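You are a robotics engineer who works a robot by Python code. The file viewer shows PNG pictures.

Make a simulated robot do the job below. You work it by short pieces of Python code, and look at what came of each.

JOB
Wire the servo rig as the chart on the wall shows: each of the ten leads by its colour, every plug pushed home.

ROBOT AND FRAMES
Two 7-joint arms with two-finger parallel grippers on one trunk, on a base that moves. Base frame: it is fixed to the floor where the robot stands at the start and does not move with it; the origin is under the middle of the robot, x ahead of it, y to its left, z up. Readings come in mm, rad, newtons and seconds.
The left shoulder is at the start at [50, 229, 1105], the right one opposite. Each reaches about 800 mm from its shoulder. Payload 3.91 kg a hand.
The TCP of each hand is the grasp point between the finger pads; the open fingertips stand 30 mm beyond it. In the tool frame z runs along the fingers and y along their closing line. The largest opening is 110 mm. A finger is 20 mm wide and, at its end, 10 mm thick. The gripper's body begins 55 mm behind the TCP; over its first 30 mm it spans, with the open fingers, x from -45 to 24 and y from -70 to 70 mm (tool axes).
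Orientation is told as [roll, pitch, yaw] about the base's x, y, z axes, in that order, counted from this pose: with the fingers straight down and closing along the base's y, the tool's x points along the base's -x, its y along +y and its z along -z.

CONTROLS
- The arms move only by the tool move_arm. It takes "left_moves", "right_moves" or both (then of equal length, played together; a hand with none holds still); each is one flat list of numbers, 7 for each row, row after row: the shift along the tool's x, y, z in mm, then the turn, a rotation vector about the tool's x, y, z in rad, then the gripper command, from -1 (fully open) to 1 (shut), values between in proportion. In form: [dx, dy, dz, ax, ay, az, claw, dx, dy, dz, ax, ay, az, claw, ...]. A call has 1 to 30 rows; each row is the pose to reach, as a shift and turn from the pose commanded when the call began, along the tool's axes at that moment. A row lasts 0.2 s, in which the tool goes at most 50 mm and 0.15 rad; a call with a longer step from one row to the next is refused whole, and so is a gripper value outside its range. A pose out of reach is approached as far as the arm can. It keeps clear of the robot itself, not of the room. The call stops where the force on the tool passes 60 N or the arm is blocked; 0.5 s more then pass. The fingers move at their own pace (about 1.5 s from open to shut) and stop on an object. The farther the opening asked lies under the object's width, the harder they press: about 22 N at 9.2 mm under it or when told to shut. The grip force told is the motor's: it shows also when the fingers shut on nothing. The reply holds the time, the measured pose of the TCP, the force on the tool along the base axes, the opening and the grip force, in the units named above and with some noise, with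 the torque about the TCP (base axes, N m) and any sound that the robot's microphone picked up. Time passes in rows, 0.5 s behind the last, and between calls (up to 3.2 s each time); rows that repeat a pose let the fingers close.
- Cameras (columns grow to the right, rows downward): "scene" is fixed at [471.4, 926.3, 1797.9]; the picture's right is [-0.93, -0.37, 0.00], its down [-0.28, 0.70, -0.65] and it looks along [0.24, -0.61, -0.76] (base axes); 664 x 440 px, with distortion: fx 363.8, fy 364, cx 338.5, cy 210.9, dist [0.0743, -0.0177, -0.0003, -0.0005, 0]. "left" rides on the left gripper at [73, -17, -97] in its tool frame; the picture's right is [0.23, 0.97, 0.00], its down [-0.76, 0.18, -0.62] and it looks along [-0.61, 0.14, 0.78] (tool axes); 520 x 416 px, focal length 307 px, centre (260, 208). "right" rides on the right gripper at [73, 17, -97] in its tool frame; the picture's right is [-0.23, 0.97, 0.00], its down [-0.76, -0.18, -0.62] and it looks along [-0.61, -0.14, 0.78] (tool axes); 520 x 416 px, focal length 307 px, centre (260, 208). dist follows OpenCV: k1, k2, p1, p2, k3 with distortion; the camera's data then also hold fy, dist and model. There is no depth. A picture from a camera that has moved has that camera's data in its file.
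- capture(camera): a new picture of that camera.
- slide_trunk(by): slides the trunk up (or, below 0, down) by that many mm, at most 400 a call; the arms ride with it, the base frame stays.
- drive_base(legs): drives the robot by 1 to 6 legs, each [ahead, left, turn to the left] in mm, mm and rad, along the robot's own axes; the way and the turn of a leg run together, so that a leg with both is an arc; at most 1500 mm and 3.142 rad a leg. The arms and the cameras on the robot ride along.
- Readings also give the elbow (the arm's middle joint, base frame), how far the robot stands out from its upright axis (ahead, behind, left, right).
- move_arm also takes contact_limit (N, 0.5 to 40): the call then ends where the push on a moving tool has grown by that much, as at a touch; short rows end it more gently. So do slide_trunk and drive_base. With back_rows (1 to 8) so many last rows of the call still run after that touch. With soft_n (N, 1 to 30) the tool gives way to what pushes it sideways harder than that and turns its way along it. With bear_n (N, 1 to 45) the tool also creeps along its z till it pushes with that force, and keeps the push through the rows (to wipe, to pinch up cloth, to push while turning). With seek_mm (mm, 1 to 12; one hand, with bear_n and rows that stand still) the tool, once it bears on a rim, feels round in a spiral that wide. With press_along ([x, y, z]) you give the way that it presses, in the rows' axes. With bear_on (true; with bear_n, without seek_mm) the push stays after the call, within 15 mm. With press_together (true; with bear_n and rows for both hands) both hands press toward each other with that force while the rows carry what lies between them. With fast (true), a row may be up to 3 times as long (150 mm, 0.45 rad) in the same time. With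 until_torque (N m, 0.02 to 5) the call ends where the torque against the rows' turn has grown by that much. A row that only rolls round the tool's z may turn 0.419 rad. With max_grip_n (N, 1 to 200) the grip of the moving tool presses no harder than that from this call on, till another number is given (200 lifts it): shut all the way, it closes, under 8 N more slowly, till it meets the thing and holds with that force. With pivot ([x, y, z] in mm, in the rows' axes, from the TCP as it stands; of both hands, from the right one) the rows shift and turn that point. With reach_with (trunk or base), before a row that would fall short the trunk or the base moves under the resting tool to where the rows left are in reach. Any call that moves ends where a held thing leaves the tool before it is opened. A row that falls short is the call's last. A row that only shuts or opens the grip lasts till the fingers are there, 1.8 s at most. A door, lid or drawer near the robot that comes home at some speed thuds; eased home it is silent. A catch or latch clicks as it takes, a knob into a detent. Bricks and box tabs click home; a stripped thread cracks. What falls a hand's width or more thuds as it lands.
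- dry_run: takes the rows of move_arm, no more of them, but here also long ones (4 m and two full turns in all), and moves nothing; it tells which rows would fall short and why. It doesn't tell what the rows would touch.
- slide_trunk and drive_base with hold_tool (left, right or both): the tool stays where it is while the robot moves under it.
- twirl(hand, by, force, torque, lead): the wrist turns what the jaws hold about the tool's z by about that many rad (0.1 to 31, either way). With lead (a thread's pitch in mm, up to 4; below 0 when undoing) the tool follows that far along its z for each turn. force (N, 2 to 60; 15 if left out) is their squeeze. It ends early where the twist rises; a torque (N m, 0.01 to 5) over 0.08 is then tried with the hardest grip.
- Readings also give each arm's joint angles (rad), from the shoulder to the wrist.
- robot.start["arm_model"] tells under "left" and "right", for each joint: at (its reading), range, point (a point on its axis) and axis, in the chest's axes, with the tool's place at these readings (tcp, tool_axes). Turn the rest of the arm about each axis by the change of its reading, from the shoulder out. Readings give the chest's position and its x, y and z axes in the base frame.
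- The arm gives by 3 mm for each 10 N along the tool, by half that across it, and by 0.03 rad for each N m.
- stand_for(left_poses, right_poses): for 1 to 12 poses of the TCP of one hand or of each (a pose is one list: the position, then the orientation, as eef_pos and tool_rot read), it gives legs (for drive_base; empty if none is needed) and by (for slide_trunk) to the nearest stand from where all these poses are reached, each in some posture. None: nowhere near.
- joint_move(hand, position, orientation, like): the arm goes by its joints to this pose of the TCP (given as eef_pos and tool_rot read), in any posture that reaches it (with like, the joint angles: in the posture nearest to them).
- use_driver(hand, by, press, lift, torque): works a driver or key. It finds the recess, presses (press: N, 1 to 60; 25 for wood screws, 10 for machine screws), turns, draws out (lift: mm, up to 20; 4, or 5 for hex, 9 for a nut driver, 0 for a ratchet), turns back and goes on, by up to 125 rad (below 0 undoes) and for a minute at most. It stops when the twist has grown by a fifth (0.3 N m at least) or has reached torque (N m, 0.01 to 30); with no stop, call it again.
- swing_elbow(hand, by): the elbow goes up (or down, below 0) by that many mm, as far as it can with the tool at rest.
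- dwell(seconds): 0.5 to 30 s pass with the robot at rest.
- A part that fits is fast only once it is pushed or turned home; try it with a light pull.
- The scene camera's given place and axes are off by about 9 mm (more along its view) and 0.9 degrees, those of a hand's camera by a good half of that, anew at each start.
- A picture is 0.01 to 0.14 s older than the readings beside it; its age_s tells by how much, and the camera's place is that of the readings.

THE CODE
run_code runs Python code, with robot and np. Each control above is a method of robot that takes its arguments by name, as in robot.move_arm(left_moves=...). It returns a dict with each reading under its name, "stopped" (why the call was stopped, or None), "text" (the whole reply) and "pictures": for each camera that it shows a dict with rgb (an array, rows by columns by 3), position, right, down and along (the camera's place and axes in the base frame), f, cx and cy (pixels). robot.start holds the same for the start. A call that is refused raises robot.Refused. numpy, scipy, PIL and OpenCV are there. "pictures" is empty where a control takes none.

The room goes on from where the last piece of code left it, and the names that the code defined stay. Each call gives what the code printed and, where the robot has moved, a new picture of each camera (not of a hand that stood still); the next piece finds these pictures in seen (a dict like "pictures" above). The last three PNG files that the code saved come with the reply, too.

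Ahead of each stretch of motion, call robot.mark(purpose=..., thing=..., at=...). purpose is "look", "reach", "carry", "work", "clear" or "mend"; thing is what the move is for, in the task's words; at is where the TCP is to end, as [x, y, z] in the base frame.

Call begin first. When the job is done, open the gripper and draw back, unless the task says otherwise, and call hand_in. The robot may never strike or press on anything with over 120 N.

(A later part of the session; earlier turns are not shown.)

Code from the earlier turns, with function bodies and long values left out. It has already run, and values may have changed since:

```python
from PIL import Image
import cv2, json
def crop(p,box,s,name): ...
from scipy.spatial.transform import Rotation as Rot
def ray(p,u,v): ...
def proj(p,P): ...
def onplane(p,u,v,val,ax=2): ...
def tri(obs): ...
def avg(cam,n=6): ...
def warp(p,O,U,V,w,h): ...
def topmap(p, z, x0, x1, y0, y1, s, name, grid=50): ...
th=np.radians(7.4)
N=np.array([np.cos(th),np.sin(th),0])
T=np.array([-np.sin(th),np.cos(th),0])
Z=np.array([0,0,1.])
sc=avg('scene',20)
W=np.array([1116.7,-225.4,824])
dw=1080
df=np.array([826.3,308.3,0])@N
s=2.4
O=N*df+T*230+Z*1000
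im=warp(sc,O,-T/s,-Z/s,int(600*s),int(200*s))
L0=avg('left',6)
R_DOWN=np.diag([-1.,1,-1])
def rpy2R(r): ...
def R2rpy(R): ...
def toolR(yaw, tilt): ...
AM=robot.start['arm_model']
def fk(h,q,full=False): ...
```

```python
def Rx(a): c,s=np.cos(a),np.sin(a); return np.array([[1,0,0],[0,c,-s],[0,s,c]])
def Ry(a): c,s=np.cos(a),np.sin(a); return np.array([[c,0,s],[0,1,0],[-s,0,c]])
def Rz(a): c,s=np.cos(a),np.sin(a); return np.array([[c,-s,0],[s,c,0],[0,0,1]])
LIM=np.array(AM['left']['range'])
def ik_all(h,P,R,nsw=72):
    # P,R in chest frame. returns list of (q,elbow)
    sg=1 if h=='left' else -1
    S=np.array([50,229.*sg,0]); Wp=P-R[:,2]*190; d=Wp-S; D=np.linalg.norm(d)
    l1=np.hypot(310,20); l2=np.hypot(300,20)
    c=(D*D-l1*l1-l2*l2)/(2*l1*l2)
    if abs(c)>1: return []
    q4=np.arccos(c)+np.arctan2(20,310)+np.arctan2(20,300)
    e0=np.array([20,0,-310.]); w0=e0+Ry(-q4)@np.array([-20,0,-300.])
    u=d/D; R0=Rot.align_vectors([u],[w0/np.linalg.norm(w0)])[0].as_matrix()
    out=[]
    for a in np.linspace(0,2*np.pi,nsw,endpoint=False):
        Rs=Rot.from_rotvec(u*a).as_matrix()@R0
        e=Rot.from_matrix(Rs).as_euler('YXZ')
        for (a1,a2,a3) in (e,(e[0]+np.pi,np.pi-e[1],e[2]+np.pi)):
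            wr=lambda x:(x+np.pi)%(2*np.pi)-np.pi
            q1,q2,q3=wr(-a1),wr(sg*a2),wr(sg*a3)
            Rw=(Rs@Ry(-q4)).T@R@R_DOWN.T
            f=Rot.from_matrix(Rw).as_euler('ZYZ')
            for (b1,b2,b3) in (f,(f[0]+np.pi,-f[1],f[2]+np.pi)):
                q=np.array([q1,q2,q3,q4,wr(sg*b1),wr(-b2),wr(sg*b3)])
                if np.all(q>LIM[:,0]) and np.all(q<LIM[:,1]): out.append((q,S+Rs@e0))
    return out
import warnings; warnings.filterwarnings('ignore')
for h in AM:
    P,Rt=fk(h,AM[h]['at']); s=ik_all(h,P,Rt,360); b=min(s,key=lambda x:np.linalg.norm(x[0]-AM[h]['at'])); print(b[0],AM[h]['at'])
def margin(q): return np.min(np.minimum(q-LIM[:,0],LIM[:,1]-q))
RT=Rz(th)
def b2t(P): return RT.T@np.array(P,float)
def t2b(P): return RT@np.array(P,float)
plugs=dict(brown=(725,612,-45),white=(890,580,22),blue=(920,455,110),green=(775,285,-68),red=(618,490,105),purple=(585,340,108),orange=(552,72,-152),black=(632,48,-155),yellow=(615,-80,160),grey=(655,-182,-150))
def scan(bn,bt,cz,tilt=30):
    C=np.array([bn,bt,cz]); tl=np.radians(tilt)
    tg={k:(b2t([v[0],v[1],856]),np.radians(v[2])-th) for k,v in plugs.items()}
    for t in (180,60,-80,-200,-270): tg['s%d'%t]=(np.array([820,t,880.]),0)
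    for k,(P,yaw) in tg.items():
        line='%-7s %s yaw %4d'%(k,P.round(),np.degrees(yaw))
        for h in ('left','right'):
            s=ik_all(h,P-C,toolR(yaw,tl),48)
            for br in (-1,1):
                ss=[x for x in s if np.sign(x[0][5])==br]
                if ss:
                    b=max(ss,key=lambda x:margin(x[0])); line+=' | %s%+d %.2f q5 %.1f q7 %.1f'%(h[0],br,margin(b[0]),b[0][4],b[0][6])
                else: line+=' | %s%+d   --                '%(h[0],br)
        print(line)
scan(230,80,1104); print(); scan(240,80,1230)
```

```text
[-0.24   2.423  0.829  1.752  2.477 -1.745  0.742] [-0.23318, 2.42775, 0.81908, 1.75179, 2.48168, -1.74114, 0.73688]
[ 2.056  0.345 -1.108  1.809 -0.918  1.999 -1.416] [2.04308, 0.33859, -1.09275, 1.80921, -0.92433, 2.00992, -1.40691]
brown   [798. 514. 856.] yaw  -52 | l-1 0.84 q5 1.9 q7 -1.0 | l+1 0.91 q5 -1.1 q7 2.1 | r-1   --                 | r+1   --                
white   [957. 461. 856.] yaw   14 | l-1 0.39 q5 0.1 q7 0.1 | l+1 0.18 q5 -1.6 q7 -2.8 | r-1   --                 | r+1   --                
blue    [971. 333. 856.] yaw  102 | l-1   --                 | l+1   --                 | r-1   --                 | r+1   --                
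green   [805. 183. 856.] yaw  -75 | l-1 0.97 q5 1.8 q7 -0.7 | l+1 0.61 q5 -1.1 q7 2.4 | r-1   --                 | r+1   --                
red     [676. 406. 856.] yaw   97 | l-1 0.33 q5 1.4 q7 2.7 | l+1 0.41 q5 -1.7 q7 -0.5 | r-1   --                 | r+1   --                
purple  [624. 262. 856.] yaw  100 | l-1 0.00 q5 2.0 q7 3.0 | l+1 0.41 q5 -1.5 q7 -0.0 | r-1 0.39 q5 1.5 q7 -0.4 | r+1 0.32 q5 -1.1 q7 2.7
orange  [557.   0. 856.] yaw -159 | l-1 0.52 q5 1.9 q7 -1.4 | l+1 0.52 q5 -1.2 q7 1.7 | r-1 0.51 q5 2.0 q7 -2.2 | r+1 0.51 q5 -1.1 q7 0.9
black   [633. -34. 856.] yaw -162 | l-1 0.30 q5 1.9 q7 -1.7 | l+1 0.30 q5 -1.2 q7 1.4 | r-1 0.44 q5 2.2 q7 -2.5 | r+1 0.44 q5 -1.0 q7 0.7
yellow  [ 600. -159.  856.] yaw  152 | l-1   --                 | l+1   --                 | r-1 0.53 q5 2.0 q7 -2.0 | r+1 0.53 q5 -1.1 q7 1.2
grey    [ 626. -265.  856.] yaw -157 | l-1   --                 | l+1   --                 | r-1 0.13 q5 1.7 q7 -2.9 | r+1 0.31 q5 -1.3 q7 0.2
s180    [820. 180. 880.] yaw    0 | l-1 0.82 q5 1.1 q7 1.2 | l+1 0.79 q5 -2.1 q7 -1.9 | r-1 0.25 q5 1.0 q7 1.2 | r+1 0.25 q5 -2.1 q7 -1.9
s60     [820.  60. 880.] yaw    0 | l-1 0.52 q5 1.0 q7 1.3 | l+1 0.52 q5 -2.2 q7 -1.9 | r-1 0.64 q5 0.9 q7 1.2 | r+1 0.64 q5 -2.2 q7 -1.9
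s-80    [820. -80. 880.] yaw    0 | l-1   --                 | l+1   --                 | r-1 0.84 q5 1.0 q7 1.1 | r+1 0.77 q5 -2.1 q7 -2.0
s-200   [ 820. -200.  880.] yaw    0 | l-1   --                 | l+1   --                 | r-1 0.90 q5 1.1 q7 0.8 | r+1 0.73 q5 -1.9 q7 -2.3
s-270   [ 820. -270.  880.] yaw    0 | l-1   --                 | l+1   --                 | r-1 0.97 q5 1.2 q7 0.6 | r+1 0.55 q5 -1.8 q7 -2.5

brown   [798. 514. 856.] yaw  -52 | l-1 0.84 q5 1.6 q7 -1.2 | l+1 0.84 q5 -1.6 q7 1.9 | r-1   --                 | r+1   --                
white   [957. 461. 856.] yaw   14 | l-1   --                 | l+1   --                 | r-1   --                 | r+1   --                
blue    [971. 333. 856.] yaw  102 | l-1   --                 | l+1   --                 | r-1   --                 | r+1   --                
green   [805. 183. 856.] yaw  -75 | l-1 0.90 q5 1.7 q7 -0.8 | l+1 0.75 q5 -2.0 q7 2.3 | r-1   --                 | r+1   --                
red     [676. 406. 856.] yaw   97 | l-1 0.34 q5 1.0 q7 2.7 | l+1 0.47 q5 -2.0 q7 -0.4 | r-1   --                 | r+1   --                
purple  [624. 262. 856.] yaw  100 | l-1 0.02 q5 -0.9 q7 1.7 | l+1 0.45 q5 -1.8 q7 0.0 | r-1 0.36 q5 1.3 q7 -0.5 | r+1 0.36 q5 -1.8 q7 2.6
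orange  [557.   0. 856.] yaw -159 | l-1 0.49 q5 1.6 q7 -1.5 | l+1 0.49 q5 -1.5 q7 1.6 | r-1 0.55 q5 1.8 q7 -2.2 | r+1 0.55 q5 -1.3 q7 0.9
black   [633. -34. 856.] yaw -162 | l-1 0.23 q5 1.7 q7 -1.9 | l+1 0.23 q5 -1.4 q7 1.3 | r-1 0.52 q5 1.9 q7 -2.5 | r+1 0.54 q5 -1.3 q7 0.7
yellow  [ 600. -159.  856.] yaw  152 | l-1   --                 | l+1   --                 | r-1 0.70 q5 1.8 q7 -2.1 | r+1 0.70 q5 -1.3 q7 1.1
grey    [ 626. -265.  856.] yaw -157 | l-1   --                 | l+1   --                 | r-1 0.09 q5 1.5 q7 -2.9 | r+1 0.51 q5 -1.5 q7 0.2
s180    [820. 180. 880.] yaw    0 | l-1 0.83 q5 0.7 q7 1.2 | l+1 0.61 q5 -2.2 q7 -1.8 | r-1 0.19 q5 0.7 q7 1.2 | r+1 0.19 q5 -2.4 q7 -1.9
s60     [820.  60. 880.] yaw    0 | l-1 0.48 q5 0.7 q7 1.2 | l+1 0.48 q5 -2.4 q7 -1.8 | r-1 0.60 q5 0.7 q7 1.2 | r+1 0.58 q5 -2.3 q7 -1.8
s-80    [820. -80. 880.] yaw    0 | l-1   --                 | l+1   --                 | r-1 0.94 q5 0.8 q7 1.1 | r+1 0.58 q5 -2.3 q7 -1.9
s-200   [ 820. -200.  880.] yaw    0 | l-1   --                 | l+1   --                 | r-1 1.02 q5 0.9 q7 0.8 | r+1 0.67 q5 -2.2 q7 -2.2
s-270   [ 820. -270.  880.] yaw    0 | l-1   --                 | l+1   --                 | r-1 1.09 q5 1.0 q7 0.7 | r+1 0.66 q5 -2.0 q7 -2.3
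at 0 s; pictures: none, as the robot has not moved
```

```python
from scipy.interpolate import PchipInterpolator
np.set_printoptions(precision=1,suppress=True,linewidth=170)
ST=dict(robot.start); LOG=[]; PICS=[]
CLAW={'left':-1.,'right':-1.}; YAW={'left':-th,'right':-th}
def upd(r,show=True):
    for k,v in r.items():
        if k!='pictures': ST[k]=v
    LOG.append({k:v for k,v in r.items() if k!='pictures'})
    for c,p in r.get('pictures',{}).items():
        if c!='scene': PICS.append(dict(cam=c,p=p,pos=np.array(r[c+'_eef_pos']),rot=np.array(r[c+'_tool_rot']),w=r[c+'_gripper_width'],t=r['time_s']))
    return r
def pose(h): return RT.T@np.array(ST[h+'_eef_pos'],float), RT.T@rpy2R(ST[h+'_tool_rot'])
def yawtilt(h):
    P,R=pose(h); y=np.arctan2(-R[0,1],R[1,1]); y+=2*np.pi*np.round((YAW[h]-y)/(2*np.pi))
    zz=Rz(-y)@R[:,2]; return y,np.arctan2(zz[0],-zz[2])
def st(h):
    P,R=pose(h); y,t=yawtilt(h); YAW[h]=y
    print(h,'P',P,'yaw %.1f tilt %.1f roll %.1f'%(np.degrees(y),np.degrees(t),np.degrees(np.arcsin(R[2,1]))),'w',ST[h+'_gripper_width'],'gf',ST[h+'_grip_force'],'F',RT.T@np.array(ST[h+'_ft_force']),'q',np.round(ST[h+'_joint angles'],2).tolist(),'stop',ST['stopped'],'t',ST['time_s'])
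def w2c(w): return float(np.clip(1-w/55.,-1,1))
def plan(h,wps,v=42,w=0.135,ease=True,start=None):
    # wps: (P(table frame), yaw deg, tilt deg, width or None) -> list of (P,R,claw)
    if start is None:
        P0,R0=pose(h); y0,t0=yawtilt(h); c=CLAW[h]
    else:
        P0,y0,t0,c=np.array(start[0],float),np.radians(start[1]),np.radians(start[2]),w2c(start[3]); R0=toolR(y0,t0)
    X=[np.r_[P0,y0,t0,c]]
    for wp in wps:
        if len(wp)>3 and wp[3] is not None: c=w2c(wp[3])
        X.append(np.r_[wp[0],np.radians(wp[1]),np.radians(wp[2]),c])
    X=np.array(X,float); d=np.diff(X,axis=0)
    seg=np.maximum(np.maximum(np.linalg.norm(d[:,:3],axis=1)/v,np.hypot(d[:,3],d[:,4])/w),1e-3)
    s=np.r_[0,np.cumsum(seg)]
    f=PchipInterpolator(s,X) if len(X)>2 else (lambda u: X[0]+np.outer(u/s[-1],X[1]-X[0]))
    u=np.linspace(0,s[-1],600); Y=f(u); dd=np.diff(Y,axis=0)
    c_=np.r_[0,np.cumsum(np.maximum(np.linalg.norm(dd[:,:3],axis=1)/v,np.hypot(dd[:,3],dd[:,4])/w)+1e-9)]
    tot=c_[-1]
    if ease and tot>1.2:
        n=int(np.ceil(tot+1.1)); sp=np.ones(n); sp[0]=.55; sp[-1]=.35
    else:
        n=max(1,int(np.ceil(tot))); sp=np.ones(n)
    cu=np.cumsum(sp)/sp.sum()*tot; Y=f(np.interp(cu,c_,u))
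    res=Rot.from_matrix(toolR(y0,t0).T@R0).as_rotvec()
    return [(y[:3],toolR(y[3],y[4])@Rot.from_rotvec(res*(1-(i+1)/n)).as_matrix(),float(np.clip(y[5],-1,1))) for i,y in enumerate(Y)], Y[-1][3]
def rows(h,path,ref=None):
    P0,R0=ref if ref is not None else pose(h); o=[]
    for P,R,c in path: o+=list(R0.T@(P-P0))+list(Rot.from_matrix(R0.T@R).as_rotvec())+[c]
    return [float(x) for x in o]
def run(paths,**kw):
    n=max(len(p) for p in paths.values())
    paths={h:p+[p[-1]]*(n-len(p)) for h,p in paths.items()}
    refs={h:pose(h) for h in paths}; k=int(np.ceil(n/30)); m=int(np.ceil(n/k))
    for i in range(0,n,m):
        a={h+'_moves':rows(h,p[i:i+m],refs[h]) for h,p in paths.items()}
        r=upd(robot.move_arm(**a,**kw))
        for h,p in paths.items():
            CLAW[h]=p[i:i+m][-1][2]; refs[h]=p[i:i+m][-1][:2]
            R=refs[h][1]
            for _,R,_ in p[i:i+m]:
                y=np.arctan2(-R[0,1],R[1,1]); YAW[h]=y+2*np.pi*np.round((YAW[h]-y)/(2*np.pi))
        if r['stopped']: print('STOPPED',r['stopped']); break
    return r
def go(h,wps,v=42,w=0.135,ease=True,**kw):
    p,_=plan(h,wps,v,w,ease); r=run({h:p},**kw); st(h); return r
def dry(h,wps,start=None):
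    p,_=plan(h,wps,start=start)
    if len(p)>30: p=[p[i] for i in np.linspace(0,len(p)-1,30).round().astype(int)]
    print(robot.dry_run(**{h+'_moves':rows(h,p)})['text'])
def mark(pu,thing,P): robot.mark(purpose=pu,thing=thing,at=[float(x) for x in t2b(P)])
def base():
    x,y,a=ST['robot x, y, heading']; return b2t([x,y,0])[:2],np.degrees(a-th)
def drive_to(n,t,hd=0,**kw):
    x,y,a=ST['robot x, y, heading']; d=t2b([n,t,0])-[x,y,0]; da=th+np.radians(hd)-a
    l=Rz(-(a+da/2))@d
    r=upd(robot.drive_base(legs=[[float(l[0]),float(l[1]),float(da)]],**kw))
    for h in YAW: YAW[h]+=0 if 'hold_tool' in kw else da
    print('base',base(),r['stopped'],ST['stands out']); return r
mark('reach','servo rig and leads',[525,-10,1197])
r=drive_to(240,40); print(r['text']); st('left'); st('right')
```

```text
base (array([240.6,  39.5]), np.float64(-0.12343600183854578)) None [394.0, 295.0, 496.0, 379.0]
time_s: 2.1
left_eef_pos: [546.7, 347.4, 1214.9]
left_tool_rot: [0.001, 0.0, 0.132]
left_ft_force: [0.7, 0.0, 0.9]
left_moment: [0.02, -0.01, -0.02]
left_gripper_width: 110.0
left_grip_force: 0.0
left_joint angles: [-0.234, 2.428, 0.819, 1.752, 2.482, -1.742, 0.737]
left_elbow: [297.7, 504.7, 1338.1]
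right_eef_pos: [522.8, 57.8, 1198.2]
right_tool_rot: [0.001, 0.0, 0.128]
right_ft_force: [-0.5, -0.9, -0.2]
right_moment: [0.01, 0.03, 0.01]
right_gripper_width: 109.9
right_grip_force: 0.0
right_joint angles: [2.044, 0.339, -1.093, 1.81, -0.925, 2.011, -1.407]
right_elbow: [585.1, -201.6, 1248.8]
trunk travel left (down, up): [-325.0, 178.0]
robot x, y, heading: [233.5, 70.2, 0.127]
stands out: [394.0, 295.0, 496.0, 379.0]
chest position: [234.0, 71.2, 1104.9]
chest axes: [[0.9916, 0.1294, -0.0003], [-0.1294, 0.9916, -0.0001], [0.0003, 0.0001, 1.0]]
left P [ 586.9  274.1 1214.9] yaw 0.2 tilt -0.0 roll 0.1 w 110.0 gf 0.0 F [ 0.7 -0.1  0.9] q [-0.23, 2.43, 0.82, 1.75, 2.48, -1.74, 0.74] stop None t 2.1
right P [ 525.9  -10.  1198.2] yaw -0.1 tilt -0.0 roll 0.1 w 109.9 gf 0.0 F [-0.6 -0.8 -0.2] q [2.04, 0.34, -1.09, 1.81, -0.92, 2.01, -1.41] stop None t 2.1
at 2 s; pictures: scene, right, left
```

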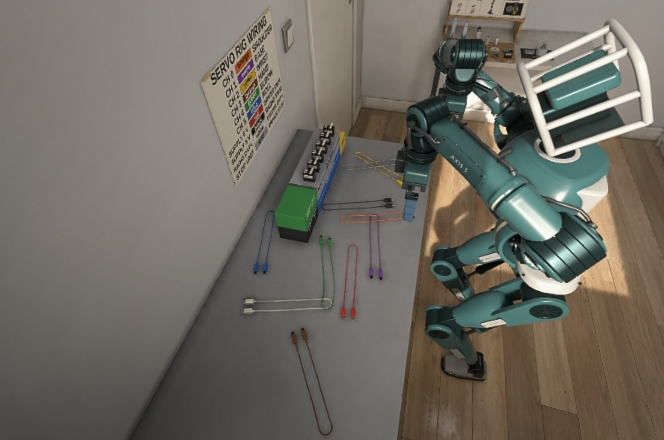

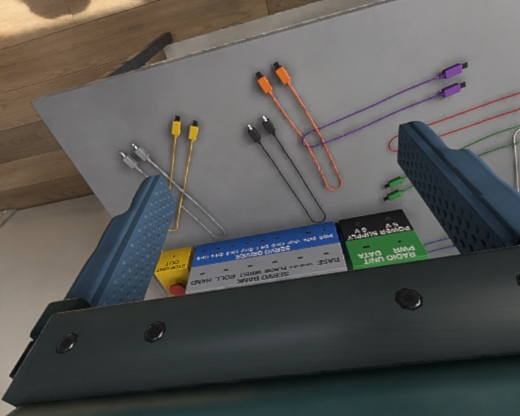

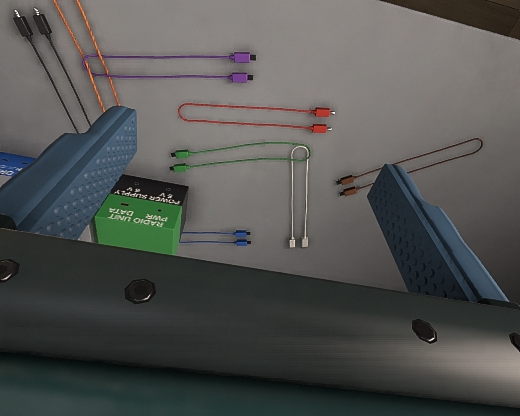

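```python
def tcam(p):  # camera in table frame
    q=dict(p)
    for k in ('position','right','down','along'): q[k]=RT.T@np.array(p[k],float)
    return q
R1=tcam(avg('right',8)); L1=tcam(avg('left',8))
def face(p,name,n=859,t1=230,t0=-320,z1=990,z0=810,s=2.6):
    im=warp(p,[n,t1,z1],[0,-1/s,0],[0,0,-1/s],int((t1-t0)*s),int((z1-z0)*s)).copy()
    st_=50 if s<5 else 10
    for t in np.arange(np.ceil(t0/st_)*st_,t1,st_):
        c=int((t1-t)*s); cv2.line(im,(c,0),(c,8),(0,255,255),1); cv2.putText(im,str(int(t)),(c-12,20),0,0.4,(0,255,255),1)
    for z in np.arange(np.ceil(z0/st_)*st_,z1,st_):
        c=int((z1-z)*s); cv2.line(im,(0,c),(8,c),(0,255,255),1); cv2.putText(im,str(int(z)),(10,c+4),0,0.4,(0,255,255),1)
    if name: Image.fromarray(im).save(name)
    return im
face(R1,'a.png'); topmap(R1,830,480,1000,-400,450,1.7,'b.png'); topmap(L1,830,480,1050,-80,740,1.7,'c.png')
```

```text
at 2 s; pictures: a.png, b.png, c.png
```

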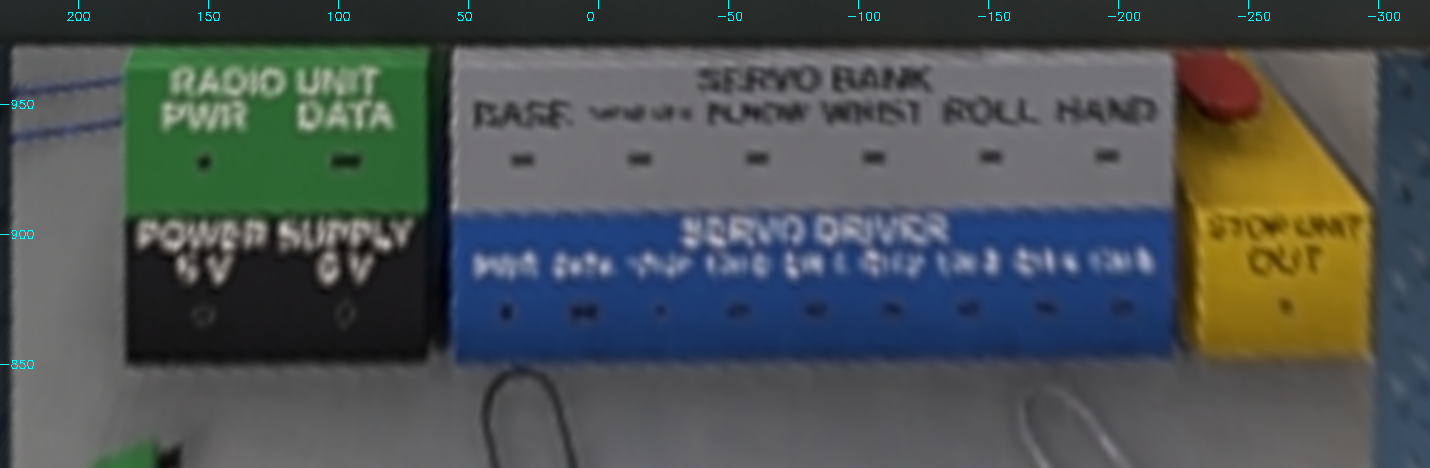

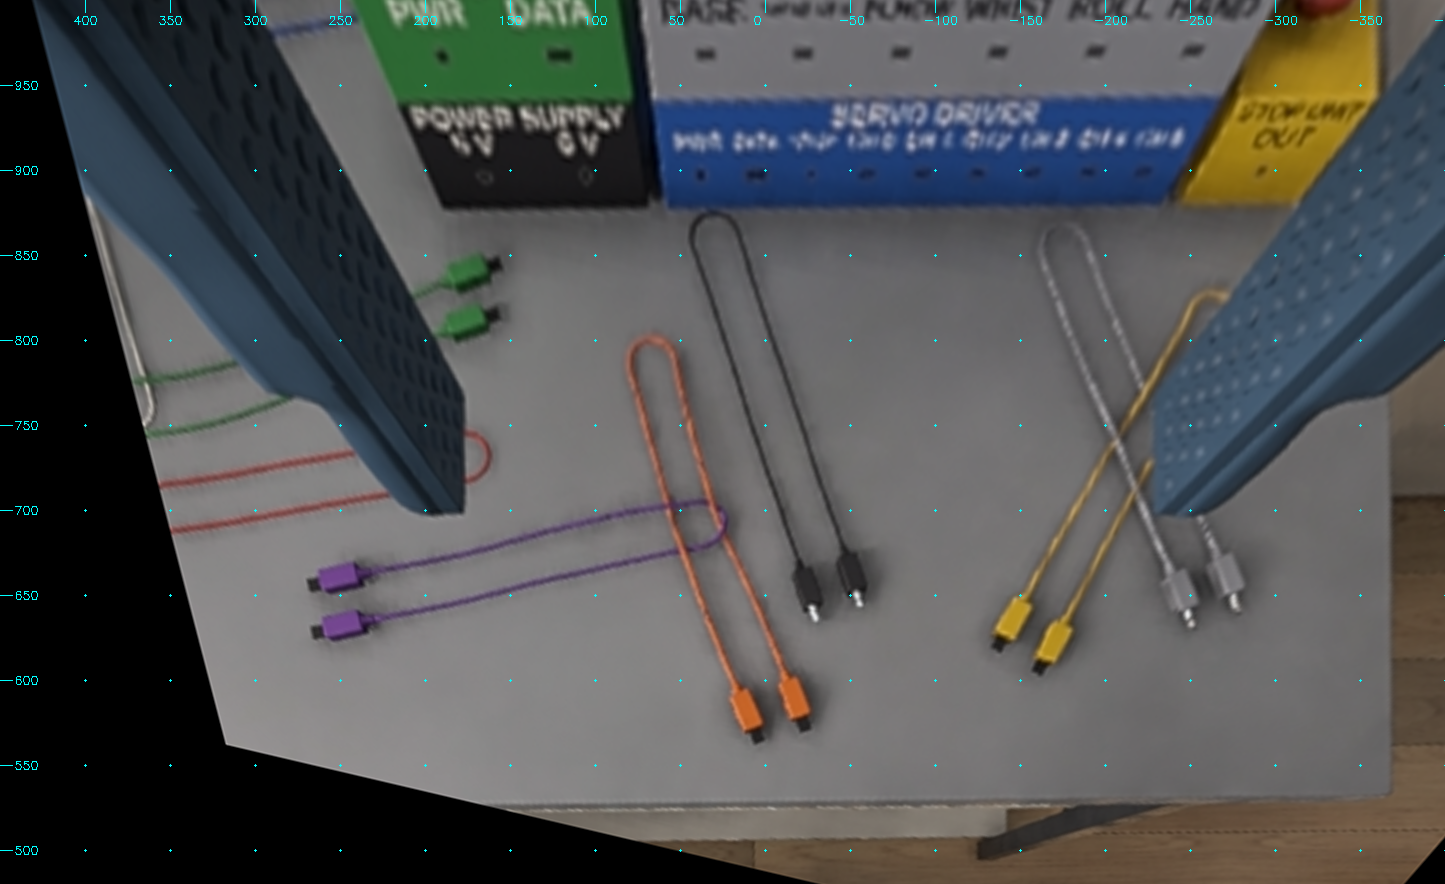

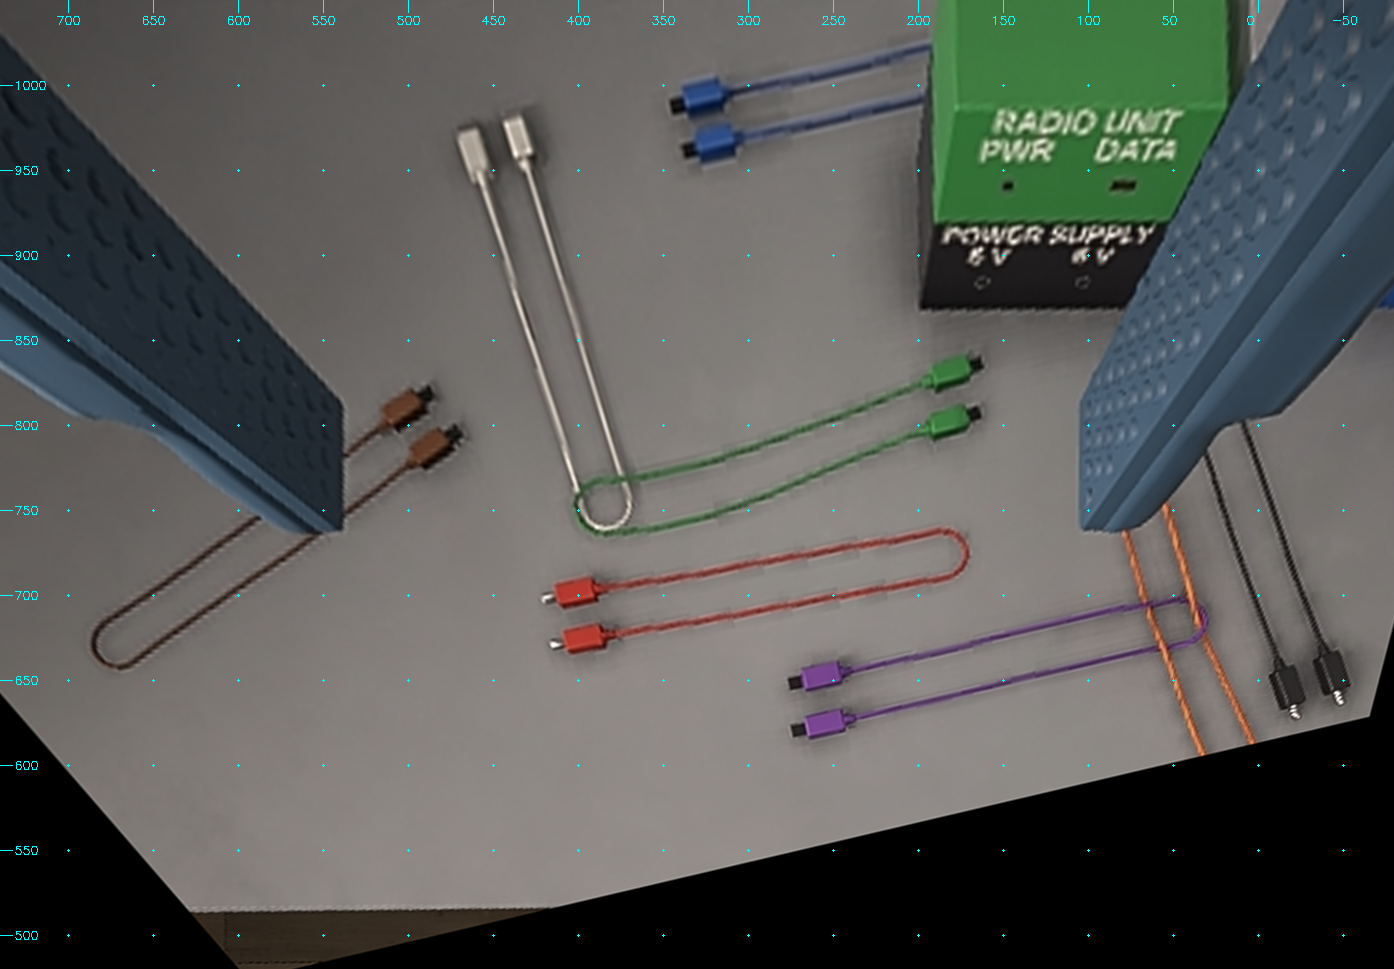

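```python
for c in ('left','right'):
    PICS.insert(0,dict(cam=c,p=robot.start['pictures'][c],pos=np.array(robot.start[c+'_eef_pos']),rot=np.array(robot.start[c+'_tool_rot']),w=110,t=0))
def camrel(e):
    R=rpy2R(e['rot']); p=e['p']; M=np.array([p['right'],p['down'],p['along']]).T
    return R.T@(p['position']-e['pos']), R.T@M
wp=[([650,-110,1055],0,55,70)]
dry('right',wp)
mark('look','chart and socket labels',wp[0][0])
r=go('right',wp)
for e in PICS:
    a,b=camrel(e); print(e['cam'],e['p']['position'],a,np.round(Rot.from_matrix(b).as_rotvec(),4).tolist())
R2=tcam(avg('right',8))
im=warp(R2,[1090,230,1260],[0,-1/2,0],[0,0,-1/2],1100,600); Image.fromarray(im).save('a.png')
face(R2,'b.png',n=877)
```

```text
every row is in reach
right P [ 652.4 -109.3 1055.1] yaw 0.1 tilt 55.0 roll 0.0 w 70.1 gf 0.0 F [0.2 0.2 1. ] q [1.95, 0.85, -1.67, 2.51, -2.22, 1.57, -1.46] stop None t 4.7
right [ 211.9  -34.  1294.7] [ 73.5  14.6 -97.8] [-0.4784, -0.601, 1.7238]
left [ 273.9  216.3 1313.5] [ 70.7 -17.2 -97.4] [-0.566, -0.452, 1.2864]
at 5 s; pictures: scene, right, a.png, b.png
```

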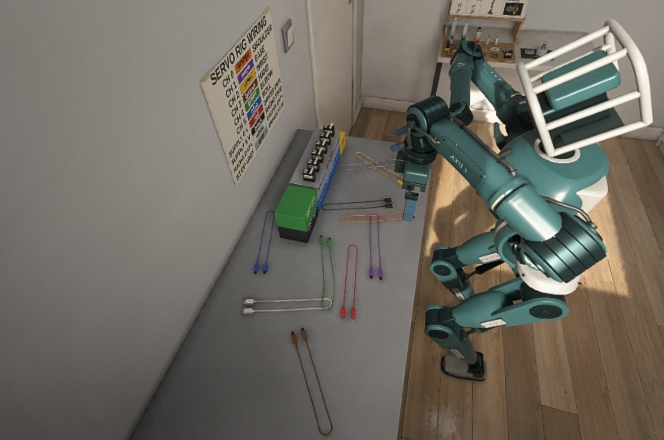

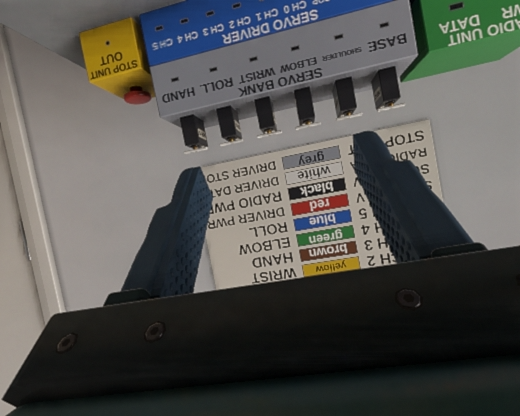

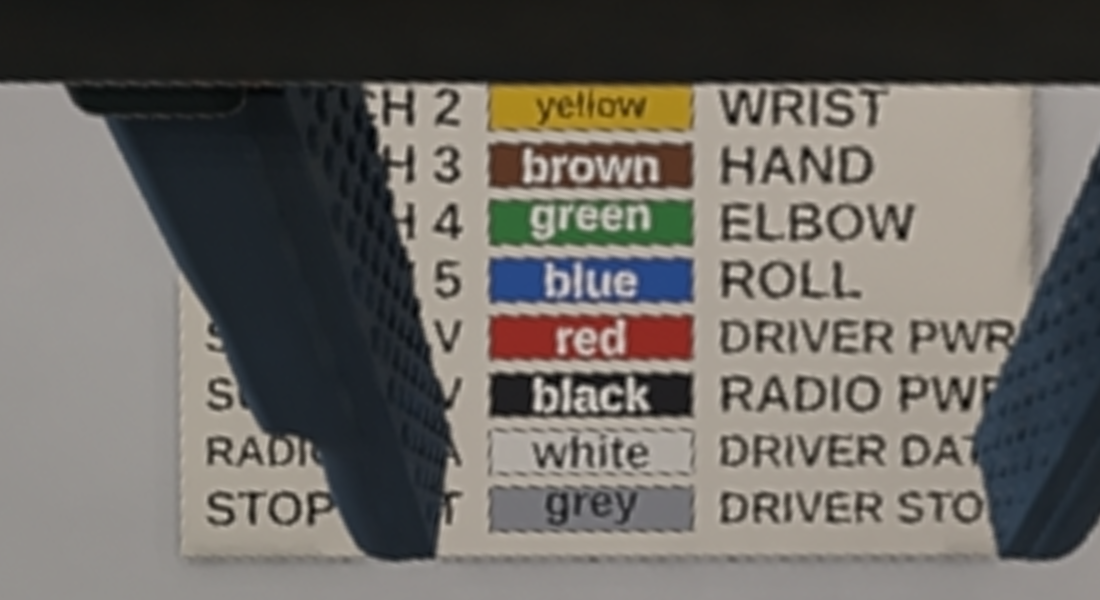

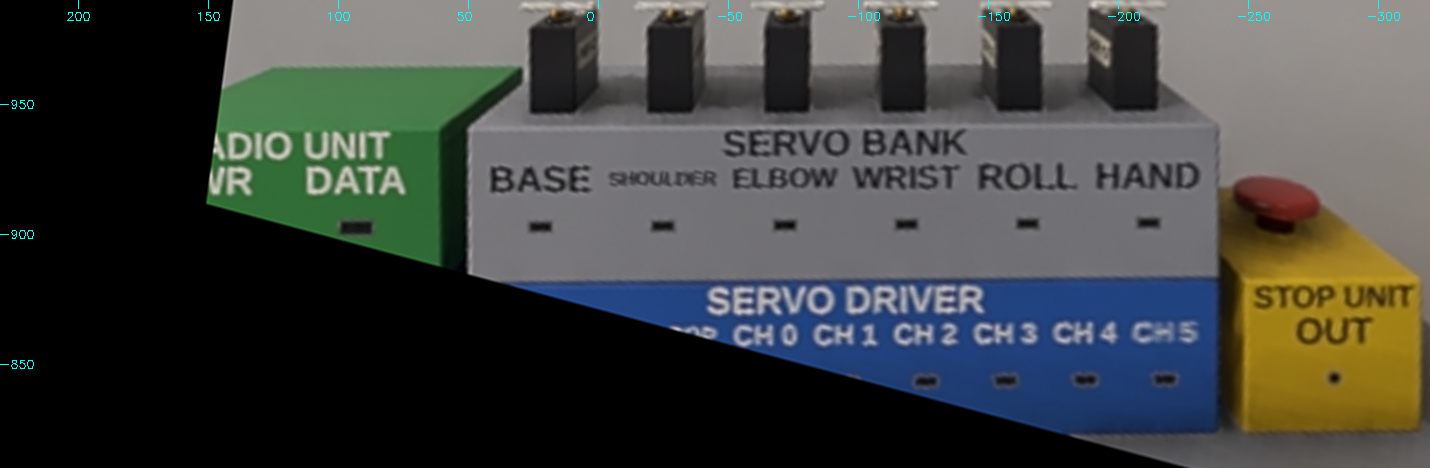

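```python
print(r['pictures'].keys())
def entry(c,p,S):
    return dict(cam=c,p=p,pos=RT.T@np.array(S[c+'_eef_pos']),R=RT.T@rpy2R(S[c+'_tool_rot']),w=S[c+'_gripper_width'],t=S['time_s'],q=np.array(S[c+'_joint angles']),chest=RT.T@np.array(S['chest position']),cax=RT.T@np.array(S['chest axes']).T)
PICS=[entry('right',tcam(robot.start['pictures']['right']),robot.start),entry('left',tcam(robot.start['pictures']['left']),robot.start),
      entry('right',R1,LOG[0]),entry('left',L1,LOG[0]),entry('right',R2,LOG[1])]
def upd(r):
    for k,v in r.items():
        if k!='pictures': ST[k]=v
    LOG.append({k:v for k,v in r.items() if k!='pictures'}); return r
def snap(c,n=5):
    p=tcam(avg(c,n)); PICS.append(entry(c,p,ST)); return p
def CM(p): return np.array([p['right'],p['down'],p['along']]).T
np.set_printoptions(precision=2)
for e in PICS:
    p=e['p']; Pf,Rf=fk(e['cam'],e['q']); Pf=e['chest']+e['cax']@Pf; Rf=e['cax']@Rf
    print(e['cam'],p['position'],'| via eef',e['R'].T@(p['position']-e['pos']),Rot.from_matrix(e['R'].T@CM(p)).as_rotvec()*1000,'| via fk',Rf.T@(p['position']-Pf),Rot.from_matrix(Rf.T@CM(p)).as_rotvec()*1000)
print(seen['right']['position'], RT@R2['position'], seen['right']['along'].tolist())
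p=robot.capture(camera='left')['pictures']['left']; print(RT.T@p['position'])
crop(robot.start['pictures']['right'],(0,100,520,340),2.7,'a.png'); crop(R2,(0,100,520,340),2.7,'b.png')
```

```text
dict_keys([])
right [ 205.76  -61.01 1294.7 ] | via eef [ 73.53  14.65 -97.84] [-478.42 -601.05 1723.8 ] | via fk [ 71.4   16.48 -97.5 ] [-477.82 -599.02 1724.76]
left [ 299.48  179.22 1313.5 ] | via eef [ 70.74 -17.16 -97.37] [-565.95 -451.96 1286.39] | via fk [ 70.72 -16.46 -98.55] [-566.87 -453.74 1285.35]
right [ 453.51    7.25 1294.4 ] | via eef [ 72.4   17.28 -96.18] [-478.33 -600.97 1724.11] | via fk [ 71.79  16.52 -96.76] [-476.53 -599.14 1724.61]
left [ 515.69  256.92 1312.4 ] | via eef [ 71.25 -16.87 -97.52] [-565.22 -450.93 1289.03] | via fk [ 70.79 -17.1  -97.05] [-566.62 -451.38 1288.24]
right [ 529.21  -93.14 1050.8 ] | via eef [ 74.14  16.4  -98.38] [-479.83 -602.46 1723.36] | via fk [ 73.07  16.02 -97.06] [-479.69 -605.61 1723.58]
[ 536.8  -24.2 1050.8] [ 536.8  -24.2 1050.8] [0.9987, -0.0105, 0.0494]
[ 515.9  257.  1312.5]
at 5 s; pictures: a.png, b.png
```

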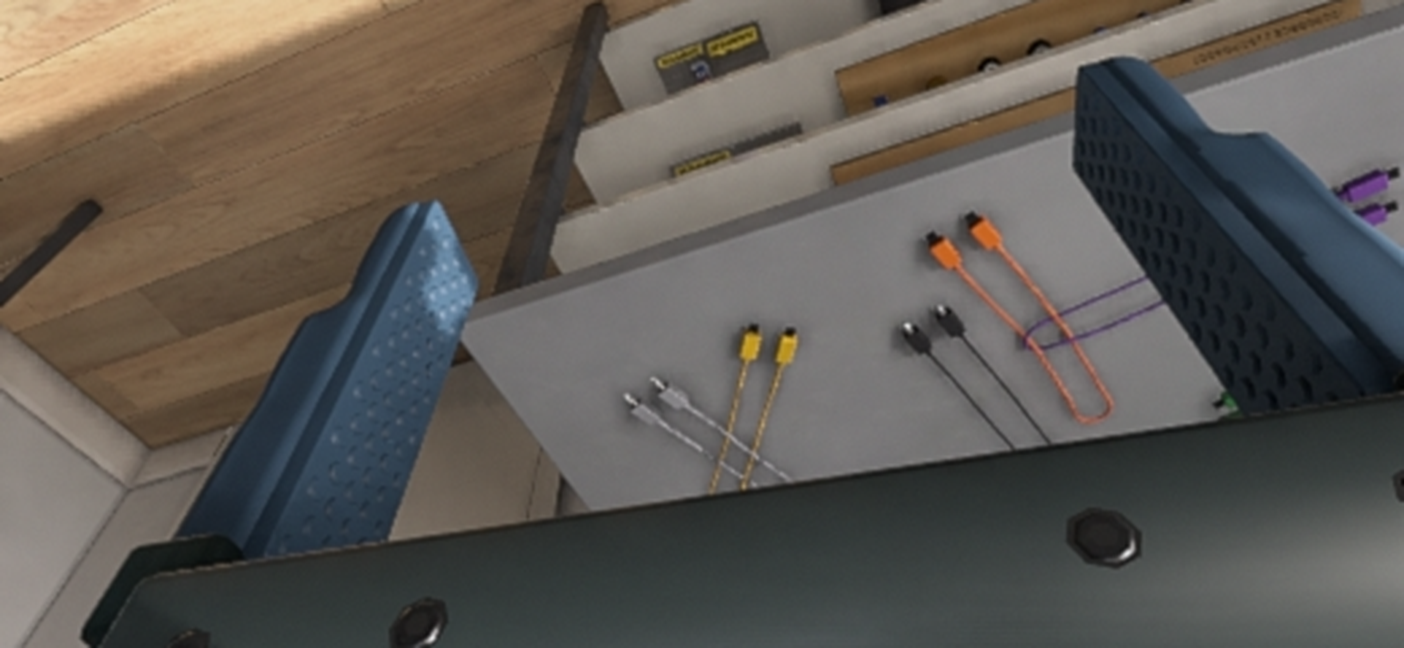

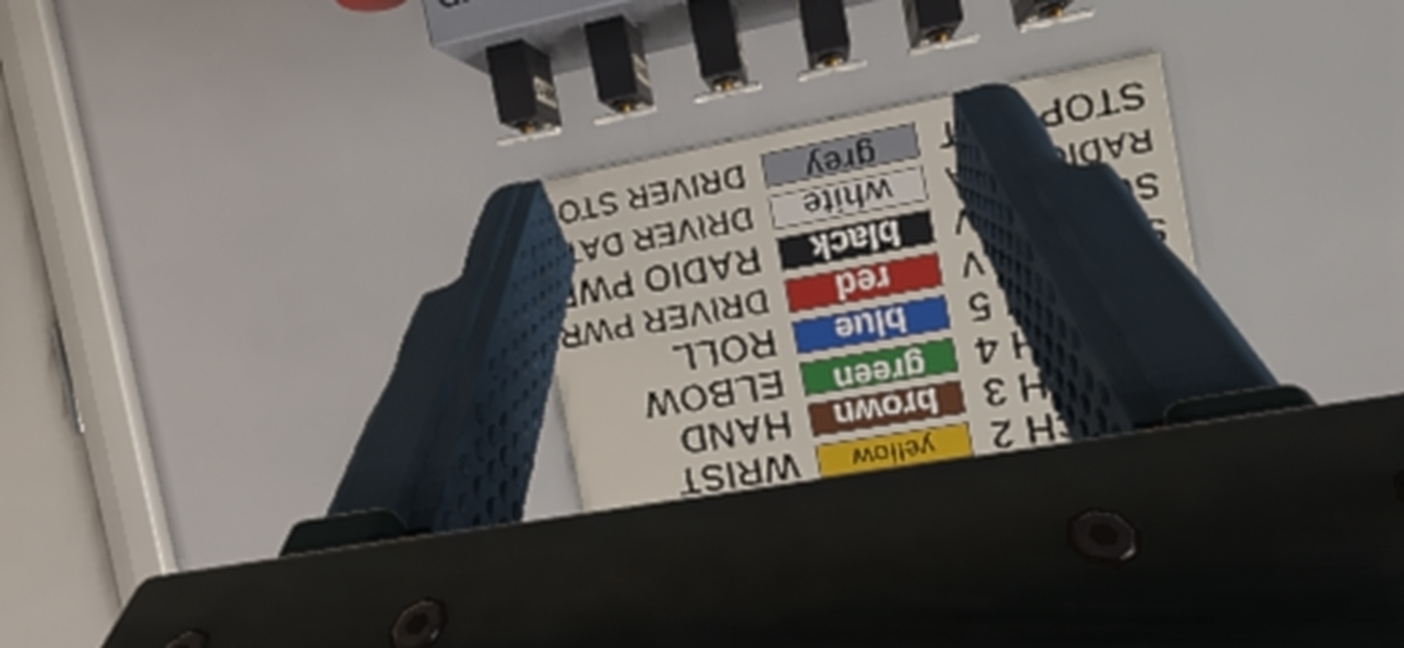

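```python
for e in PICS:
    M=e['R'].T@CM(e['p']); print(e['cam'],'az',np.degrees(np.arctan2(-M[0,0],M[1,0])),'off',np.degrees(np.arccos(M[2,2])),'rz',M[2,0])
def nomcam(h,az=13.25,off=38.6):
    a=np.radians(az)*(1 if h=='right' else -1); o=np.radians(off)
    rad=np.array([np.cos(a),np.sin(a),0]); al=-rad*np.sin(o)+Z*np.cos(o); rt=np.array([-np.sin(a),np.cos(a),0]); dn=np.cross(al,rt)
    return rad*74.6+Z*(-97.2), np.array([rt,dn,al]).T
NOM={h:nomcam(h) for h in ('left','right')}
def tool_from_cam(h,p):
    t,M=NOM[h]; U,_,V=np.linalg.svd(CM(p)); R=U@V@M.T; return p['position']-R@t,R
_pc={}
def pose(h):
    k=(h,len(LOG))
    if k not in _pc: _pc[k]=tool_from_cam(h,tcam(robot.capture(camera=h)['pictures'][h]))
    return _pc[k]
for e in PICS:
    P,R=tool_from_cam(e['cam'],e['p']); print(e['cam'],R.T@(P-e['pos']),Rot.from_matrix(R.T@e['R']).as_rotvec()*1000)
LOW=np.array([10,0,30.])
def tcp_low(Plow,yaw,tilt=30): return np.array(Plow,float)-toolR(np.radians(yaw),np.radians(tilt))@LOW
def dirv(yaw): a=np.radians(yaw); return np.array([np.cos(a),np.sin(a),0])
ZT=822.
Ph=tcp_low(np.array([668,-274,ZT+55])-dirv(-163)*9,-163)
wp=[([660,-200,1010],-70,35,45),(Ph,-163,30,21)]
print(Ph); dry('right',wp)
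```

```text
right az 13.111610727855071 off 38.48904666064846 rz -0.0009252301910368725
left az -13.147715108500718 off 38.55523300417246 rz 0.0022725458454110406
right az 13.130519352855048 off 38.47683360027163 rz -0.001026130988268274
left az -13.028553234189598 off 38.47868277419147 rz 0.0011742459699962706
right az 13.108032882779256 off 38.589391245045796 rz -0.001135815452099927
right [ 1.05 -2.14 -0.5 ] [ 1.35 -1.7   2.35]
left [-1.88 -0.42 -0.11] [-2.38 -0.27 -1.76]
right [-0.08  0.47  1.17] [ 1.46 -1.81  2.08]
left [-1.25 -0.21 -0.16] [-1.61 -1.81 -3.92]
right [ 1.48 -0.41 -1.17] [1.12 0.05 2.45]
[ 682.67 -269.52  907.98]
every row is in reach
at 5 s; pictures: scene
```

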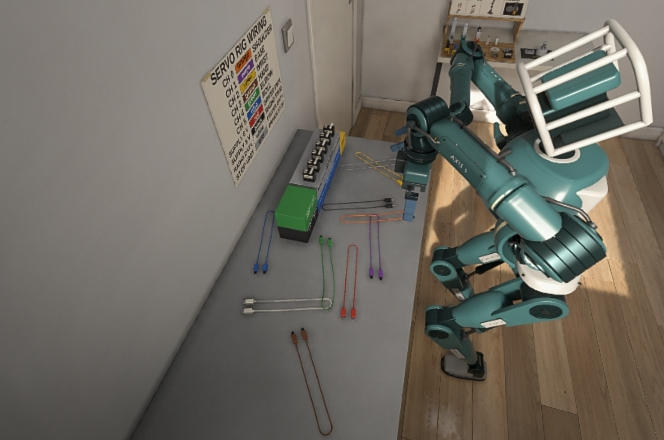

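```python
def nomcam(h):
    sg=1 if h=='right' else -1
    a=np.radians(13.1)*sg; o=np.radians(38.52)
    rad=np.array([np.cos(a),np.sin(a),0]); al=-rad*np.sin(o)+Z*np.cos(o); rt=np.array([-np.sin(a),np.cos(a),0]); dn=np.cross(al,rt)
    return np.array([72.6,16.9*sg,-97.2]), np.array([rt,dn,al]).T@Rz(0.0018*sg)
NOM={h:nomcam(h) for h in ('left','right')}; _pc.clear()
for e in PICS:
    P,R=tool_from_cam(e['cam'],e['p']); print(e['cam'],R.T@(P-e['pos']),Rot.from_matrix(R.T@e['R']).as_rotvec()*1000)
mark('reach','grey lead plug',Ph)
r=go('right',wp)
R3=snap('right',8); crop(R3,(150,30,410,270),5,'a.png')
topmap(R3,827,600,740,-340,-140,6,'b.png',grid=10)
```

```text
right [ 0.97 -2.17 -0.6 ] [-0.06 -0.6   1.14]
left [-1.95 -0.39 -0.21] [-0.97  0.84 -0.55]
right [-0.15  0.45  1.07] [ 0.05 -0.7   0.87]
left [-1.32 -0.19 -0.26] [-0.21 -0.7  -2.71]
right [ 1.4  -0.44 -1.27] [-0.29  1.15  1.24]
right P [ 682.62 -269.67  908.04] yaw -163.1 tilt 30.0 roll 0.1 w 21.1 gf 0.0 F [-0.36  0.35 -0.6 ] q [1.86, 0.74, -2.13, 1.44, -1.15, 1.75, 0.29] stop None t 9.9
at 10 s; pictures: scene, right, a.png, b.png
```

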